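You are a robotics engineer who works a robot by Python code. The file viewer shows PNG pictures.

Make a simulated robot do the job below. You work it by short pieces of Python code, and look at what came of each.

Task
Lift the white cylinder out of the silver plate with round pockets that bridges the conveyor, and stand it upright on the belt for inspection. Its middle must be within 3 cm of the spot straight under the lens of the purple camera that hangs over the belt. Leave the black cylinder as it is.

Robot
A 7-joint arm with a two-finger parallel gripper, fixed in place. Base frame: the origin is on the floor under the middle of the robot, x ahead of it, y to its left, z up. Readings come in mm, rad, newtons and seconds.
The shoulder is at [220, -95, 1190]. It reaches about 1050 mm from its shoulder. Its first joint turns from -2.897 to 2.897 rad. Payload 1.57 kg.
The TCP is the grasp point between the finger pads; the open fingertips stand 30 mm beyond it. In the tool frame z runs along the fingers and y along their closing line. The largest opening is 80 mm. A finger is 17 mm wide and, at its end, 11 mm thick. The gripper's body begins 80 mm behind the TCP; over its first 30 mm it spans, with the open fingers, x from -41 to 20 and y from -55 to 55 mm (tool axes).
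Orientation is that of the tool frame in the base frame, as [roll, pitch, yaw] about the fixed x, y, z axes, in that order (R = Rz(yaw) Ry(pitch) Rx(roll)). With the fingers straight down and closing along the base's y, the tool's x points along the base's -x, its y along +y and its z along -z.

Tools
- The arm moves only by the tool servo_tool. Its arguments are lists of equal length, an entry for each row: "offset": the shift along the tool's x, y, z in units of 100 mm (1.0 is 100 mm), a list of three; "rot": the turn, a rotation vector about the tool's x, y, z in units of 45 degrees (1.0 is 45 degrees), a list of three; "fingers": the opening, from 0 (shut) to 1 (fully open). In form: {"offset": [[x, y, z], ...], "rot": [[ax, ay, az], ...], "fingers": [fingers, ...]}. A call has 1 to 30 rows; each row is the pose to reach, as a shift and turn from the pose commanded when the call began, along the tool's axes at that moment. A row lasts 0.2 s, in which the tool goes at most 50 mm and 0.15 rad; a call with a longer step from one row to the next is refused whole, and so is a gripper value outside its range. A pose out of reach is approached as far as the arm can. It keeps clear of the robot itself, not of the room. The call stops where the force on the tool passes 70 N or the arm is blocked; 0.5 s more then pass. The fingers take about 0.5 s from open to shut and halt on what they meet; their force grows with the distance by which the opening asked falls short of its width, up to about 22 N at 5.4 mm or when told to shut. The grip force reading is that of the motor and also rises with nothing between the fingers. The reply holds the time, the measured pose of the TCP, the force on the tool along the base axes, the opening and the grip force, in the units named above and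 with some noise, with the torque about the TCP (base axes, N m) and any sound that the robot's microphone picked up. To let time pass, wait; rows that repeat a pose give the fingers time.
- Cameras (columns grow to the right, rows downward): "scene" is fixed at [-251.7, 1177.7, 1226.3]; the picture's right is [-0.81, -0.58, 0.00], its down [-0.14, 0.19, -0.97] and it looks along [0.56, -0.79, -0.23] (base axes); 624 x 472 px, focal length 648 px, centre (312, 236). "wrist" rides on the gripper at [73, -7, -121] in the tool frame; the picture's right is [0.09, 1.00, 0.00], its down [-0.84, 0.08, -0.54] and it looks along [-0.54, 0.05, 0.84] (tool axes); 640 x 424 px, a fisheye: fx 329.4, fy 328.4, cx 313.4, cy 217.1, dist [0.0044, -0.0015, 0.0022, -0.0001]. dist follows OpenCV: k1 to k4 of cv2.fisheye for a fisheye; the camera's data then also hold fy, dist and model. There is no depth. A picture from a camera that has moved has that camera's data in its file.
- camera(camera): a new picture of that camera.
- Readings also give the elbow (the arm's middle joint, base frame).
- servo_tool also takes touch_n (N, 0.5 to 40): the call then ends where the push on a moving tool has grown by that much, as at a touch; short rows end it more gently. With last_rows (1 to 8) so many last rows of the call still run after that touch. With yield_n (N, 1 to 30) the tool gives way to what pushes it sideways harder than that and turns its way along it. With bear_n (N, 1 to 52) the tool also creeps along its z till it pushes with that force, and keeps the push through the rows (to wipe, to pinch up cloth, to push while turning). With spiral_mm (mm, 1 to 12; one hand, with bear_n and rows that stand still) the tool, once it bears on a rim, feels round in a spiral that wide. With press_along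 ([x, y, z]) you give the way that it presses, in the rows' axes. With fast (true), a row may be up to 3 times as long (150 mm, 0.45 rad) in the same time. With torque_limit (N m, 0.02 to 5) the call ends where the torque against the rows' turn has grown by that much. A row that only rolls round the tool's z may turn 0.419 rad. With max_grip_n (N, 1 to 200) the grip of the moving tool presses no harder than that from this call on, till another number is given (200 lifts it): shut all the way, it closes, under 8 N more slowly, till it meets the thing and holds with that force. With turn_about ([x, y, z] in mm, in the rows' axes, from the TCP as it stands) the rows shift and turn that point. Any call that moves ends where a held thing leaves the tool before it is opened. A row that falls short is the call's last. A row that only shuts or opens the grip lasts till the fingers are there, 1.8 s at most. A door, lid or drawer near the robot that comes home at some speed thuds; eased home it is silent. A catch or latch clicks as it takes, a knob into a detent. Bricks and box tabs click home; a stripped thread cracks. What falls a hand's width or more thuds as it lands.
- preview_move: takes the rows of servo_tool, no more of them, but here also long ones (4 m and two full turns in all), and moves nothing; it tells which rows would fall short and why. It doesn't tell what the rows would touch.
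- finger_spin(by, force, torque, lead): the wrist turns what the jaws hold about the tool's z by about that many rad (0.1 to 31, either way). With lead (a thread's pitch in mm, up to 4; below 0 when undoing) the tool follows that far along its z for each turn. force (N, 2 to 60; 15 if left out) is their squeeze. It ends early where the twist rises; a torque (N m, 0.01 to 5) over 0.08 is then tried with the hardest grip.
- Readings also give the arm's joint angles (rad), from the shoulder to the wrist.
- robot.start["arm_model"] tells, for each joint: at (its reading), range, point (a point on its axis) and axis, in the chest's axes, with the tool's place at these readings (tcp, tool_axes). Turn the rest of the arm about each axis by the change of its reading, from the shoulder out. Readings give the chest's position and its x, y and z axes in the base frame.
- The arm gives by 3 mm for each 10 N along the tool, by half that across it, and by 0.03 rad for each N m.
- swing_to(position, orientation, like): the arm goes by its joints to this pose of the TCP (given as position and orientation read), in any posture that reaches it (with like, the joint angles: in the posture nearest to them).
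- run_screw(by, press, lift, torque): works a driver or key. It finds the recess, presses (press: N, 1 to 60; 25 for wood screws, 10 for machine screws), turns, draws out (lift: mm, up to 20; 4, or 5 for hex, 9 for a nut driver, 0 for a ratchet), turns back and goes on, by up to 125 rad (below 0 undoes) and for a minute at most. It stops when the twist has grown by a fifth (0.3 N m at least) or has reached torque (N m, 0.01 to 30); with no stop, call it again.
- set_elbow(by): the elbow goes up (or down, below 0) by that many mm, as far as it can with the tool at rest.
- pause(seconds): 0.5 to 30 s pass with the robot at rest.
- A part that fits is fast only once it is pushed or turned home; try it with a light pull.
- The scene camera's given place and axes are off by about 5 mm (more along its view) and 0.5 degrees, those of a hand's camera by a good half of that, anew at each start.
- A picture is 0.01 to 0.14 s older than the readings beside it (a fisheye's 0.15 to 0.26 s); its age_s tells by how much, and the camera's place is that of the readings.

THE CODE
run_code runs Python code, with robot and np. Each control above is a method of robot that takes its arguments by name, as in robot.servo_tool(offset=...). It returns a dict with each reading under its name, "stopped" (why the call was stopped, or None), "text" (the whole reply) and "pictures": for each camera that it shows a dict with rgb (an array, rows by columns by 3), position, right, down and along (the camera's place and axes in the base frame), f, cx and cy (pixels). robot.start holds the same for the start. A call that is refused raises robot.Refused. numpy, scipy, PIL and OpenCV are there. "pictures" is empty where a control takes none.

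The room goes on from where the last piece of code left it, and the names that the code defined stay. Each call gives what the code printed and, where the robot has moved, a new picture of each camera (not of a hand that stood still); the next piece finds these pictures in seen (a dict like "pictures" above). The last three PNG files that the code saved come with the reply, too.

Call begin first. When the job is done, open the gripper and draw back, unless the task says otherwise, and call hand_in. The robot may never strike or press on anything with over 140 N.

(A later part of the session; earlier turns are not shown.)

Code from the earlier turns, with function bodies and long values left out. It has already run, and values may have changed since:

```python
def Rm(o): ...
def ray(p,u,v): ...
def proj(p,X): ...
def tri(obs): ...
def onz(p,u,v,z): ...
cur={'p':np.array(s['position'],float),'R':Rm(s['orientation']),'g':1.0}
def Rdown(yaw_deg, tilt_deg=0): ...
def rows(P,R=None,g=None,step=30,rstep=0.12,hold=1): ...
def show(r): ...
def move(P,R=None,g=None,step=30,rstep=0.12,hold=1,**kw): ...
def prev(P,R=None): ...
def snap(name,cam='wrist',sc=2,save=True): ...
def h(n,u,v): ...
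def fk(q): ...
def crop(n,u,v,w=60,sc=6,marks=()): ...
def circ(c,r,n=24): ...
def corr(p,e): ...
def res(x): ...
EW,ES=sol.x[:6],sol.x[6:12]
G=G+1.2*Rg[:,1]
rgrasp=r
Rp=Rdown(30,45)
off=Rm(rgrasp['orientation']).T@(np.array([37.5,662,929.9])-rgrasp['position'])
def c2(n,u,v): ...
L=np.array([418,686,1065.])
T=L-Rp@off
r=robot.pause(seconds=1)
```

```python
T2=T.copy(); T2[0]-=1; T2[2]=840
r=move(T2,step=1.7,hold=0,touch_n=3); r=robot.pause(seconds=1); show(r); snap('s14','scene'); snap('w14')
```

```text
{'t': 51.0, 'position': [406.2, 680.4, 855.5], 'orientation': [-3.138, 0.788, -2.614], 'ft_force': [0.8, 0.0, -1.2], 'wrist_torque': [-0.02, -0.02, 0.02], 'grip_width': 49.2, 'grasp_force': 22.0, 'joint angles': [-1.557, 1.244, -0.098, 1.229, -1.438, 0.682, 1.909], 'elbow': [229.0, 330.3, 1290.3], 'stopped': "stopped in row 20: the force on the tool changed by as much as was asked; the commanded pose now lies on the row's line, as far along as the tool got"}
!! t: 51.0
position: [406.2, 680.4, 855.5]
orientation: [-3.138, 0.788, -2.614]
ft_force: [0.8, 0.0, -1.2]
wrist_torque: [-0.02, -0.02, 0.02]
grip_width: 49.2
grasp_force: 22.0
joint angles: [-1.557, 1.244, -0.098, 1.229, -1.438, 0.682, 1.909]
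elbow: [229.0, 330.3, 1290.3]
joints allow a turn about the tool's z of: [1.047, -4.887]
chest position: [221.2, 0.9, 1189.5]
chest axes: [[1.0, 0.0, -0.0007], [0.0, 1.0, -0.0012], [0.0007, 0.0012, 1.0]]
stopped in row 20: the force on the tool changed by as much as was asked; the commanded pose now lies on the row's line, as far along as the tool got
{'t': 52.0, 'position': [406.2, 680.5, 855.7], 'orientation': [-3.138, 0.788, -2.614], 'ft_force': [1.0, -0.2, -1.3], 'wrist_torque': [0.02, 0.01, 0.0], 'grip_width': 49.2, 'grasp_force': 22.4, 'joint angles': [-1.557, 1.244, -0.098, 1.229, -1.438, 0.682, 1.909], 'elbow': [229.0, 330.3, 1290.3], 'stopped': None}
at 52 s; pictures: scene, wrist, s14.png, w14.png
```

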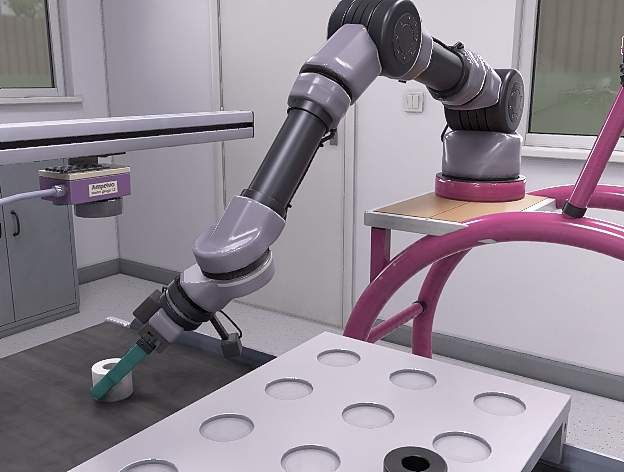

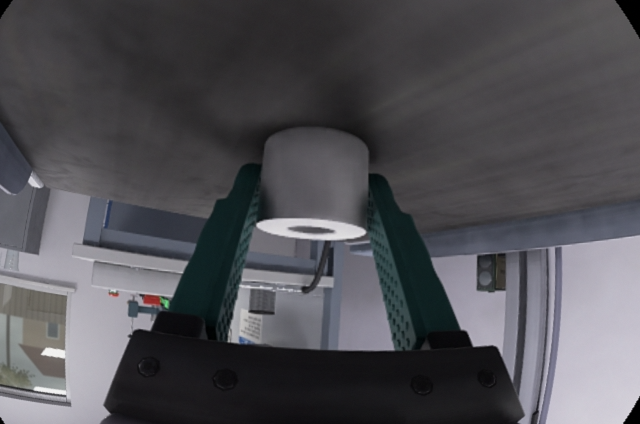

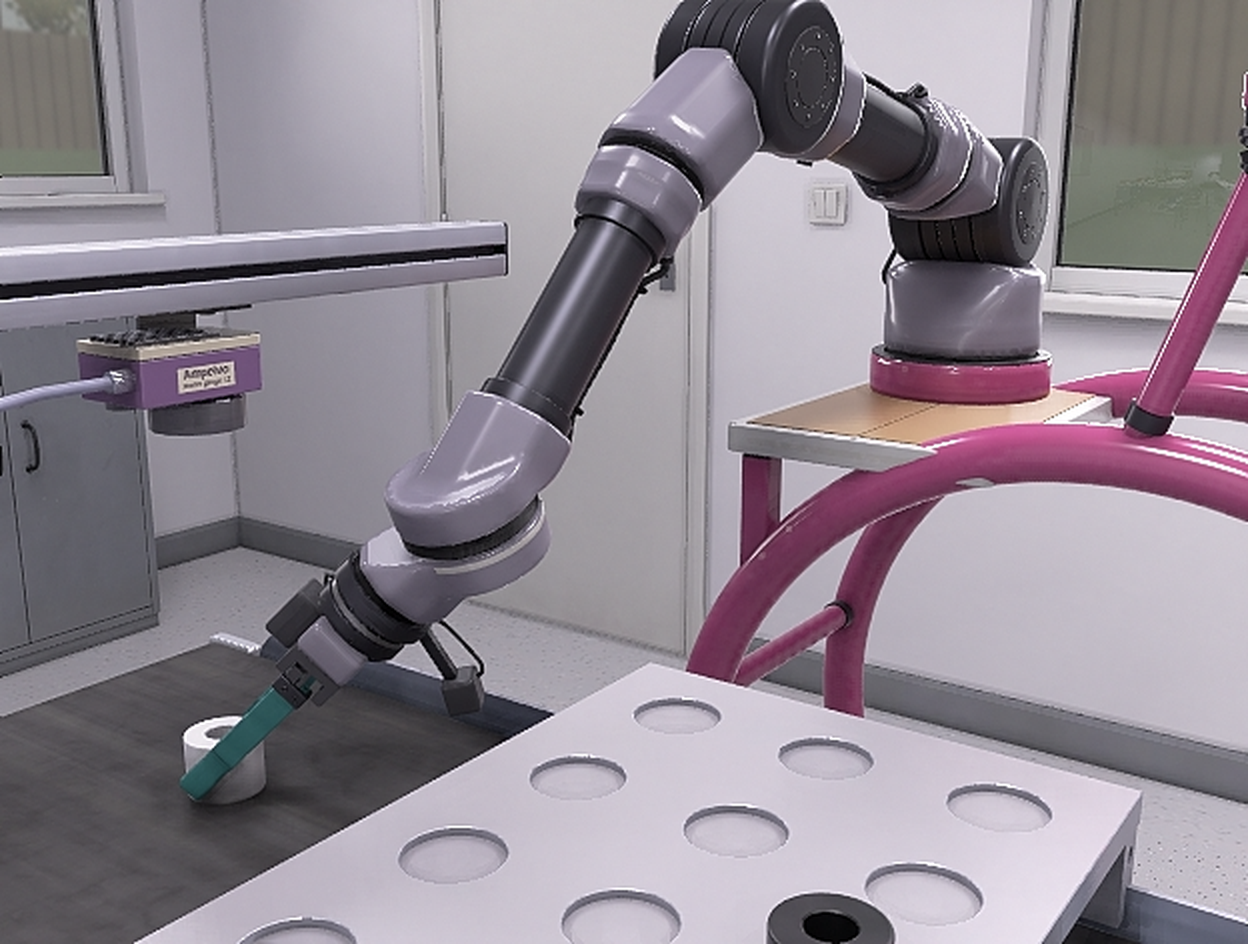

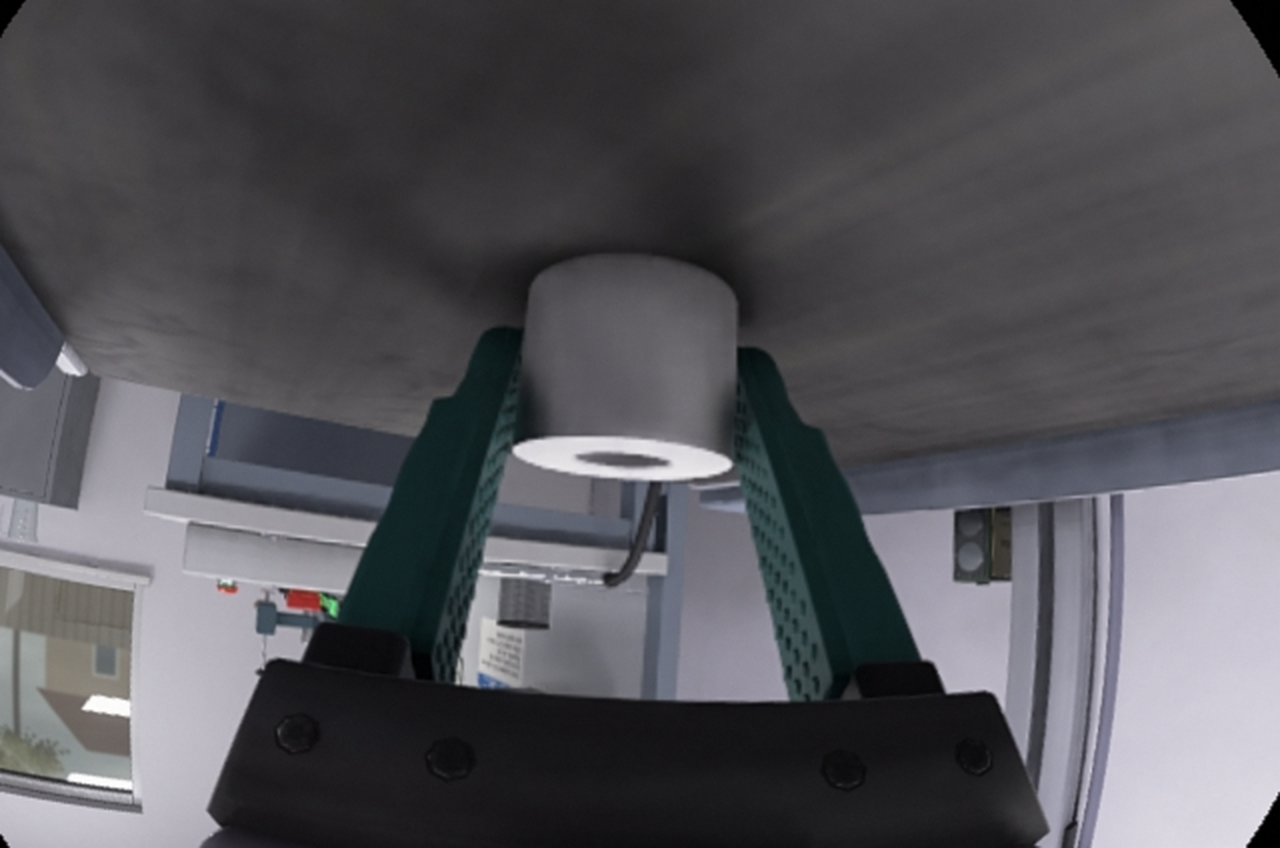

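```python
for i in range(8):
    move(cur['p']+[0,0,-1],hold=0)
    r=robot.pause(seconds=1); print(r['position'],r['ft_force'])
    if r['ft_force'][2]>0.8: break
```

```text
{'t': 52.4, 'position': [406.3, 680.3, 855.4], 'orientation': [-3.14, 0.788, -2.614], 'ft_force': [-0.1, 0.6, 0.9], 'wrist_torque': [0.04, 0.04, 0.02], 'grip_width': 49.2, 'grasp_force': 22.0, 'joint angles': [-1.557, 1.244, -0.098, 1.23, -1.438, 0.682, 1.911], 'elbow': [229.0, 330.3, 1290.3], 'stopped': None}
[406.3, 680.3, 855.4] [0.2, 1.0, 0.5]
{'t': 53.6, 'position': [406.3, 680.2, 855.4], 'orientation': [-3.142, 0.787, -2.612], 'ft_force': [0.5, 2.6, 3.8], 'wrist_torque': [0.06, -0.01, 0.0], 'grip_width': 49.2, 'grasp_force': 21.4, 'joint angles': [-1.557, 1.244, -0.099, 1.232, -1.44, 0.681, 1.916], 'elbow': [229.0, 330.3, 1290.3], 'stopped': None}
[406.3, 680.1, 855.5] [1.1, 2.7, 2.7]
at 55 s; pictures: scene, wrist
```

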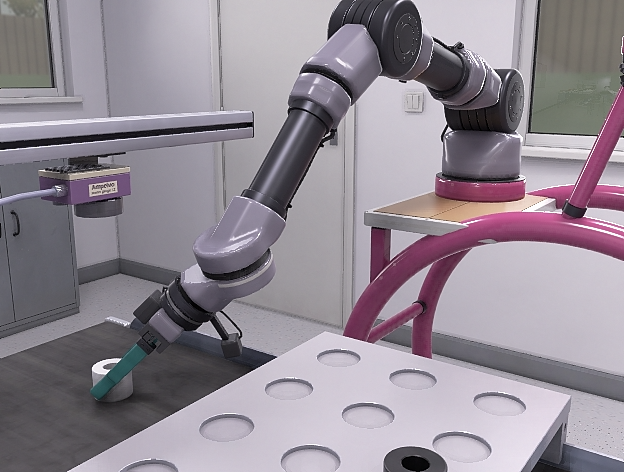

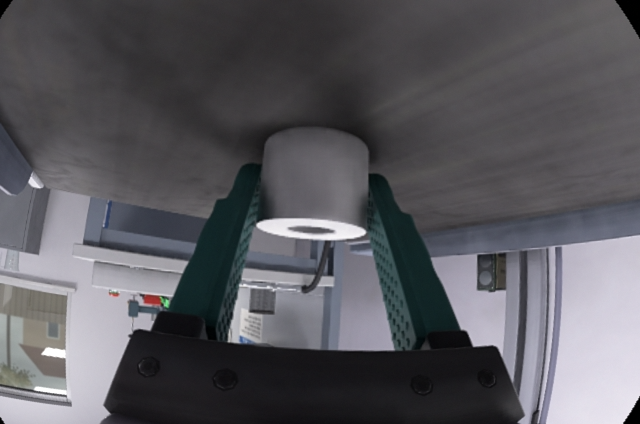

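```python
move(cur['p']+[0,0,0.7],hold=0)
r=robot.servo_tool(offset=[[0,0,0]]*6,rot=[[0,0,0]]*6,fingers=[0.66,0.72,0.8,0.9,1,1]); cur['g']=1.0; show(r)
r=robot.pause(seconds=0.7); show(r); snap('w15',save=False)
r=move(cur['p']-55*Rp[:,2]+[0,0,15],Rp,step=8,hold=1); robot.pause(seconds=0.7); snap('w16'); snap('s16','scene')
```

```text
{'t': 55.1, 'position': [406.3, 680.1, 855.4], 'orientation': [-3.141, 0.787, -2.614], 'ft_force': [-1.3, 1.2, 2.1], 'wrist_torque': [0.05, 0.0, 0.0], 'grip_width': 49.2, 'grasp_force': 21.7, 'joint angles': [-1.557, 1.243, -0.099, 1.232, -1.438, 0.681, 1.913], 'elbow': [231.9, 330.0, 1291.6], 'stopped': None}
{'t': 57.5, 'position': [406.7, 678.9, 854.4], 'orientation': [-3.136, 0.78, -2.611], 'ft_force': [0.2, -0.1, -0.5], 'wrist_torque': [0.02, 0.03, -0.03], 'grip_width': 80.0, 'grasp_force': 0.1, 'joint angles': [-1.553, 1.244, -0.094, 1.229, -1.433, 0.684, 1.901], 'elbow': [231.2, 326.8, 1291.5], 'stopped': None}
{'t': 58.2, 'position': [406.7, 678.9, 854.5], 'orientation': [-3.136, 0.78, -2.611], 'ft_force': [-0.9, -0.1, 0.2], 'wrist_torque': [0.03, 0.01, 0.01], 'grip_width': 80.0, 'grasp_force': 0.0, 'joint angles': [-1.553, 1.244, -0.094, 1.229, -1.433, 0.684, 1.901], 'elbow': [231.2, 326.8, 1291.5], 'stopped': None}
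{'t': 60.6, 'position': [373.4, 660.1, 908.9], 'orientation': [3.138, 0.78, -2.622], 'ft_force': [-0.1, 0.5, 0.3], 'wrist_torque': [0.01, 0.03, 0.01], 'grip_width': 80.0, 'grasp_force': 0.1, 'joint angles': [-1.606, 1.108, -0.096, 1.374, -1.426, 0.709, 1.923], 'elbow': [209.7, 312.1, 1349.3], 'stopped': None}
at 61 s; pictures: scene, wrist, w16.png, s16.png
```

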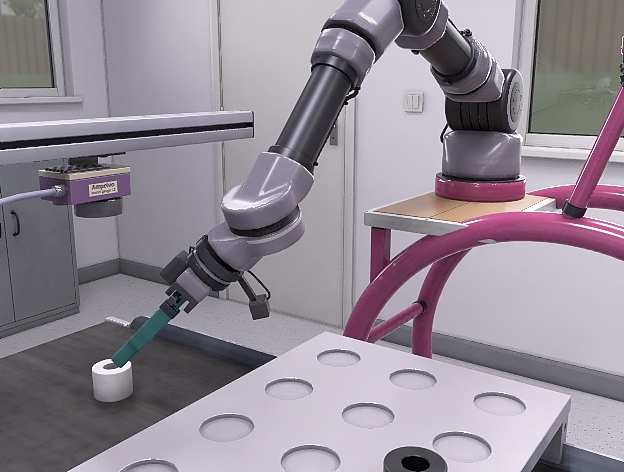

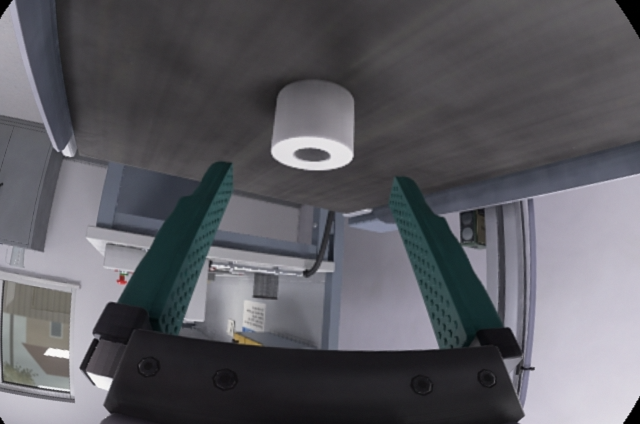

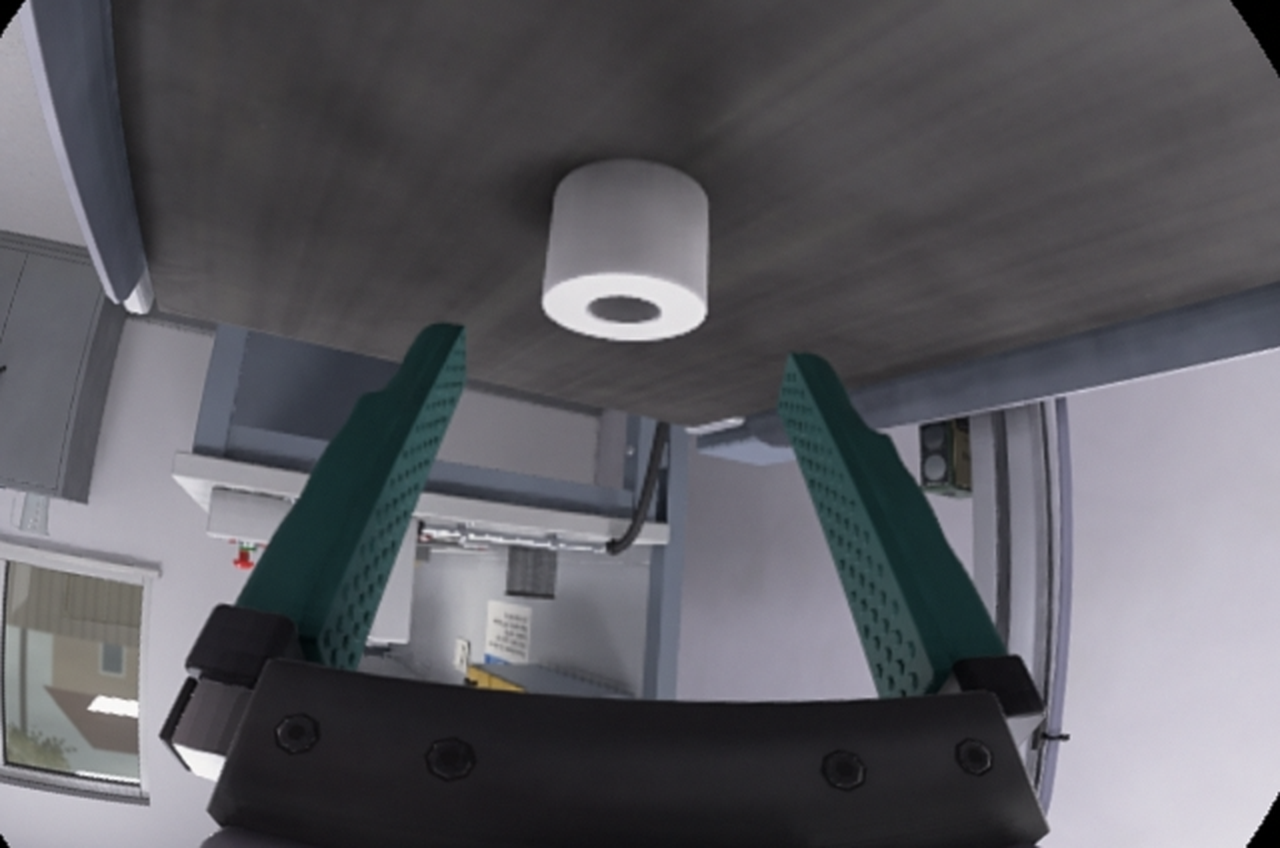

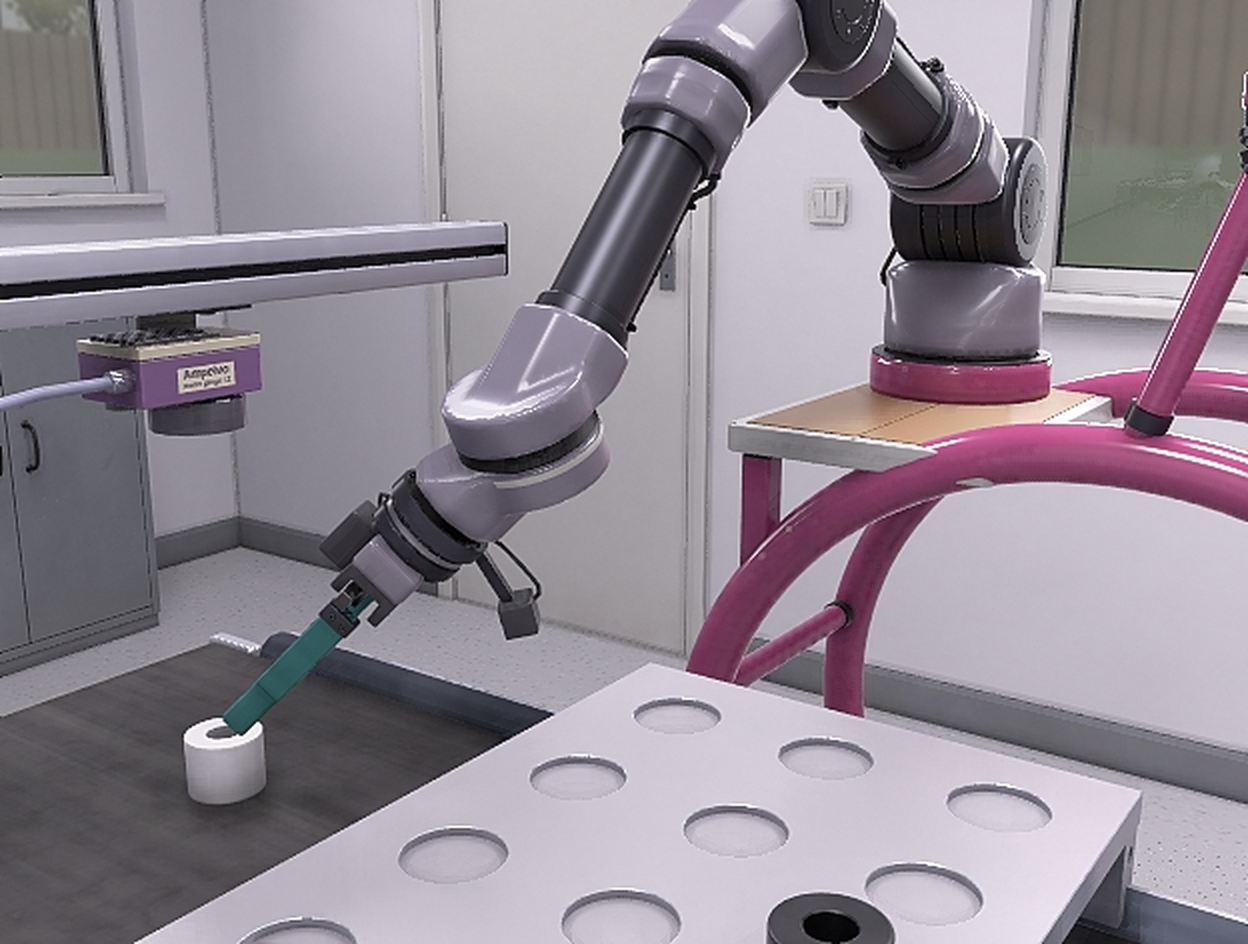

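```python
move([290,640,990],step=20)
move([200,620,1090],Rdown(15,38),step=20,rstep=0.06)
show(robot.pause(seconds=5)); snap('w17'); snap('s17','scene')
```

```text
{'t': 62.9, 'position': [291.2, 639.3, 989.9], 'orientation': [3.138, 0.781, -2.621], 'ft_force': [1.0, 1.0, 0.6], 'wrist_torque': [0.0, -0.02, 0.01], 'grip_width': 80.0, 'grasp_force': 0.0, 'joint angles': [-1.714, 0.937, -0.066, 1.489, -1.37, 0.841, 1.848], 'elbow': [168.0, 274.8, 1415.3], 'stopped': None}
{'t': 64.9, 'position': [202.4, 618.8, 1090.8], 'orientation': [3.136, 0.665, -2.882], 'ft_force': [-0.4, -0.3, -0.3], 'wrist_torque': [-0.02, 0.03, 0.0], 'grip_width': 80.0, 'grasp_force': 0.0, 'joint angles': [-1.784, 0.84, 0.014, 1.323, -1.136, 1.286, 1.585], 'elbow': [146.7, 248.6, 1448.2], 'stopped': None}
{'t': 69.9, 'position': [202.5, 618.8, 1090.6], 'orientation': [3.136, 0.665, -2.88], 'ft_force': [-0.7, 0.0, -0.7], 'wrist_torque': [0.0, -0.01, -0.03], 'grip_width': 80.0, 'grasp_force': 0.1, 'joint angles': [-1.784, 0.84, 0.014, 1.323, -1.138, 1.286, 1.585], 'elbow': [146.7, 248.6, 1448.2], 'stopped': None}
at 70 s; pictures: scene, wrist, w17.png, s17.png
```

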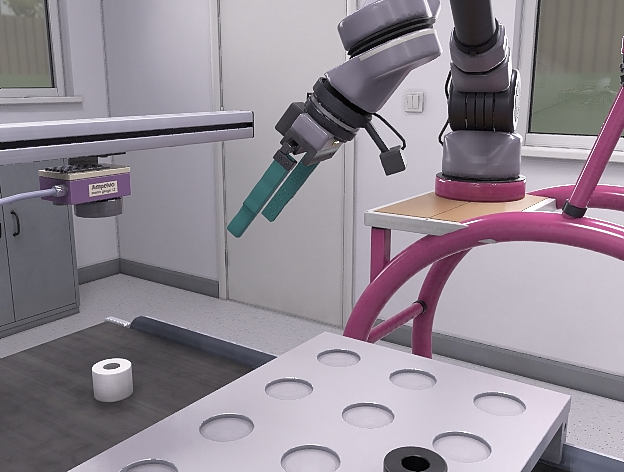

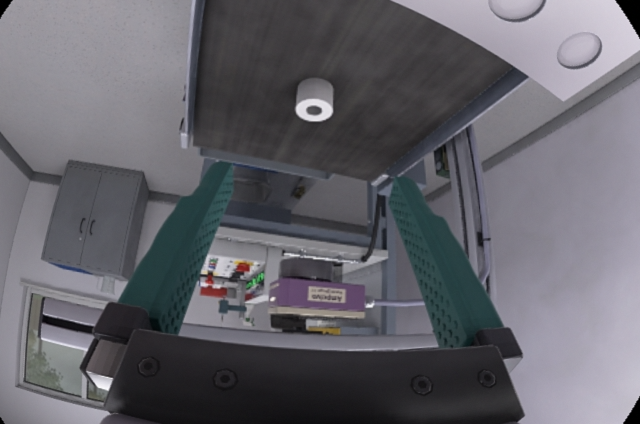

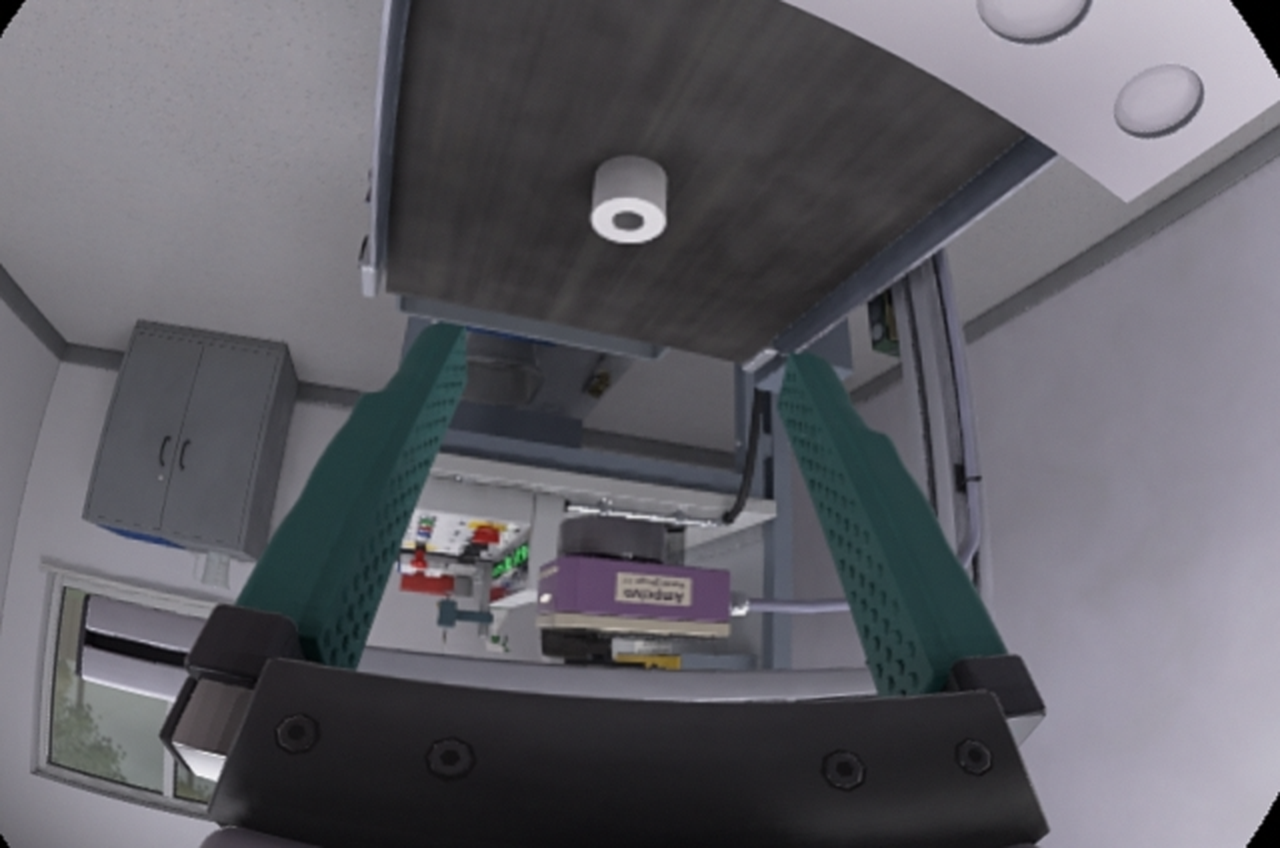

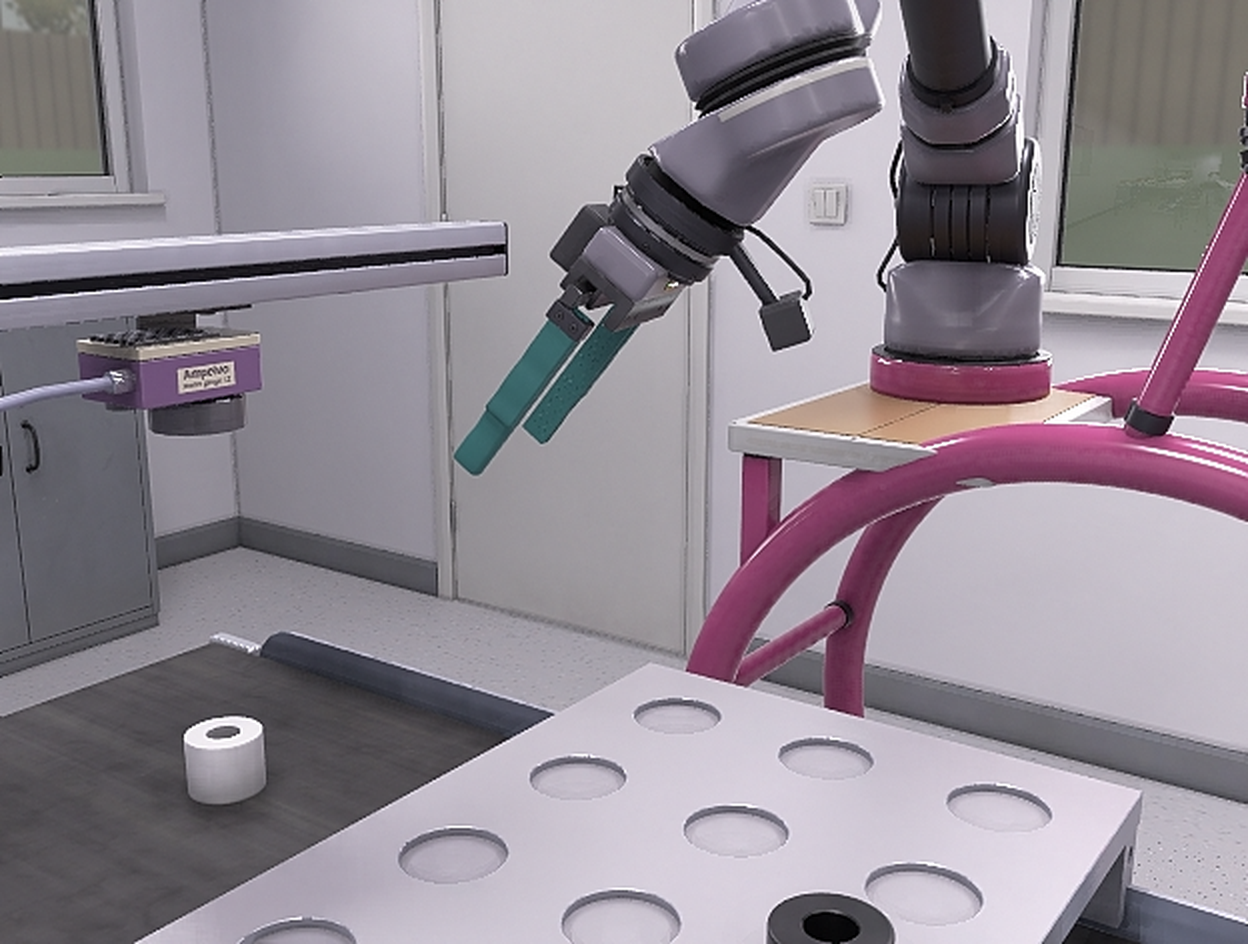

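```python
C=tri([c2('s17',223,732),c2('w17',628,220),c2('w16',624,309)]); Ln=tri([c2('s17',197,426),c2('w17',613,528),c2('w4',509,449)])
print(C,Ln,np.linalg.norm((C[0]-Ln[0])[:2]))
```

```text
(array([418.1, 685.3, 858. ]), [array([-0.4, -0.1]), array([-0.4, -0.6]), array([0.7, 0.7])]) (array([ 417. ,  686.9, 1066.4]), [array([-0.3, -0.9]), array([-0.7, -1.7]), array([0.8, 0.7])]) 1.9416487838947916
at 70 s; pictures: none, as the robot has not moved
```

Request:
hand_in()

```text
Handed in.
```

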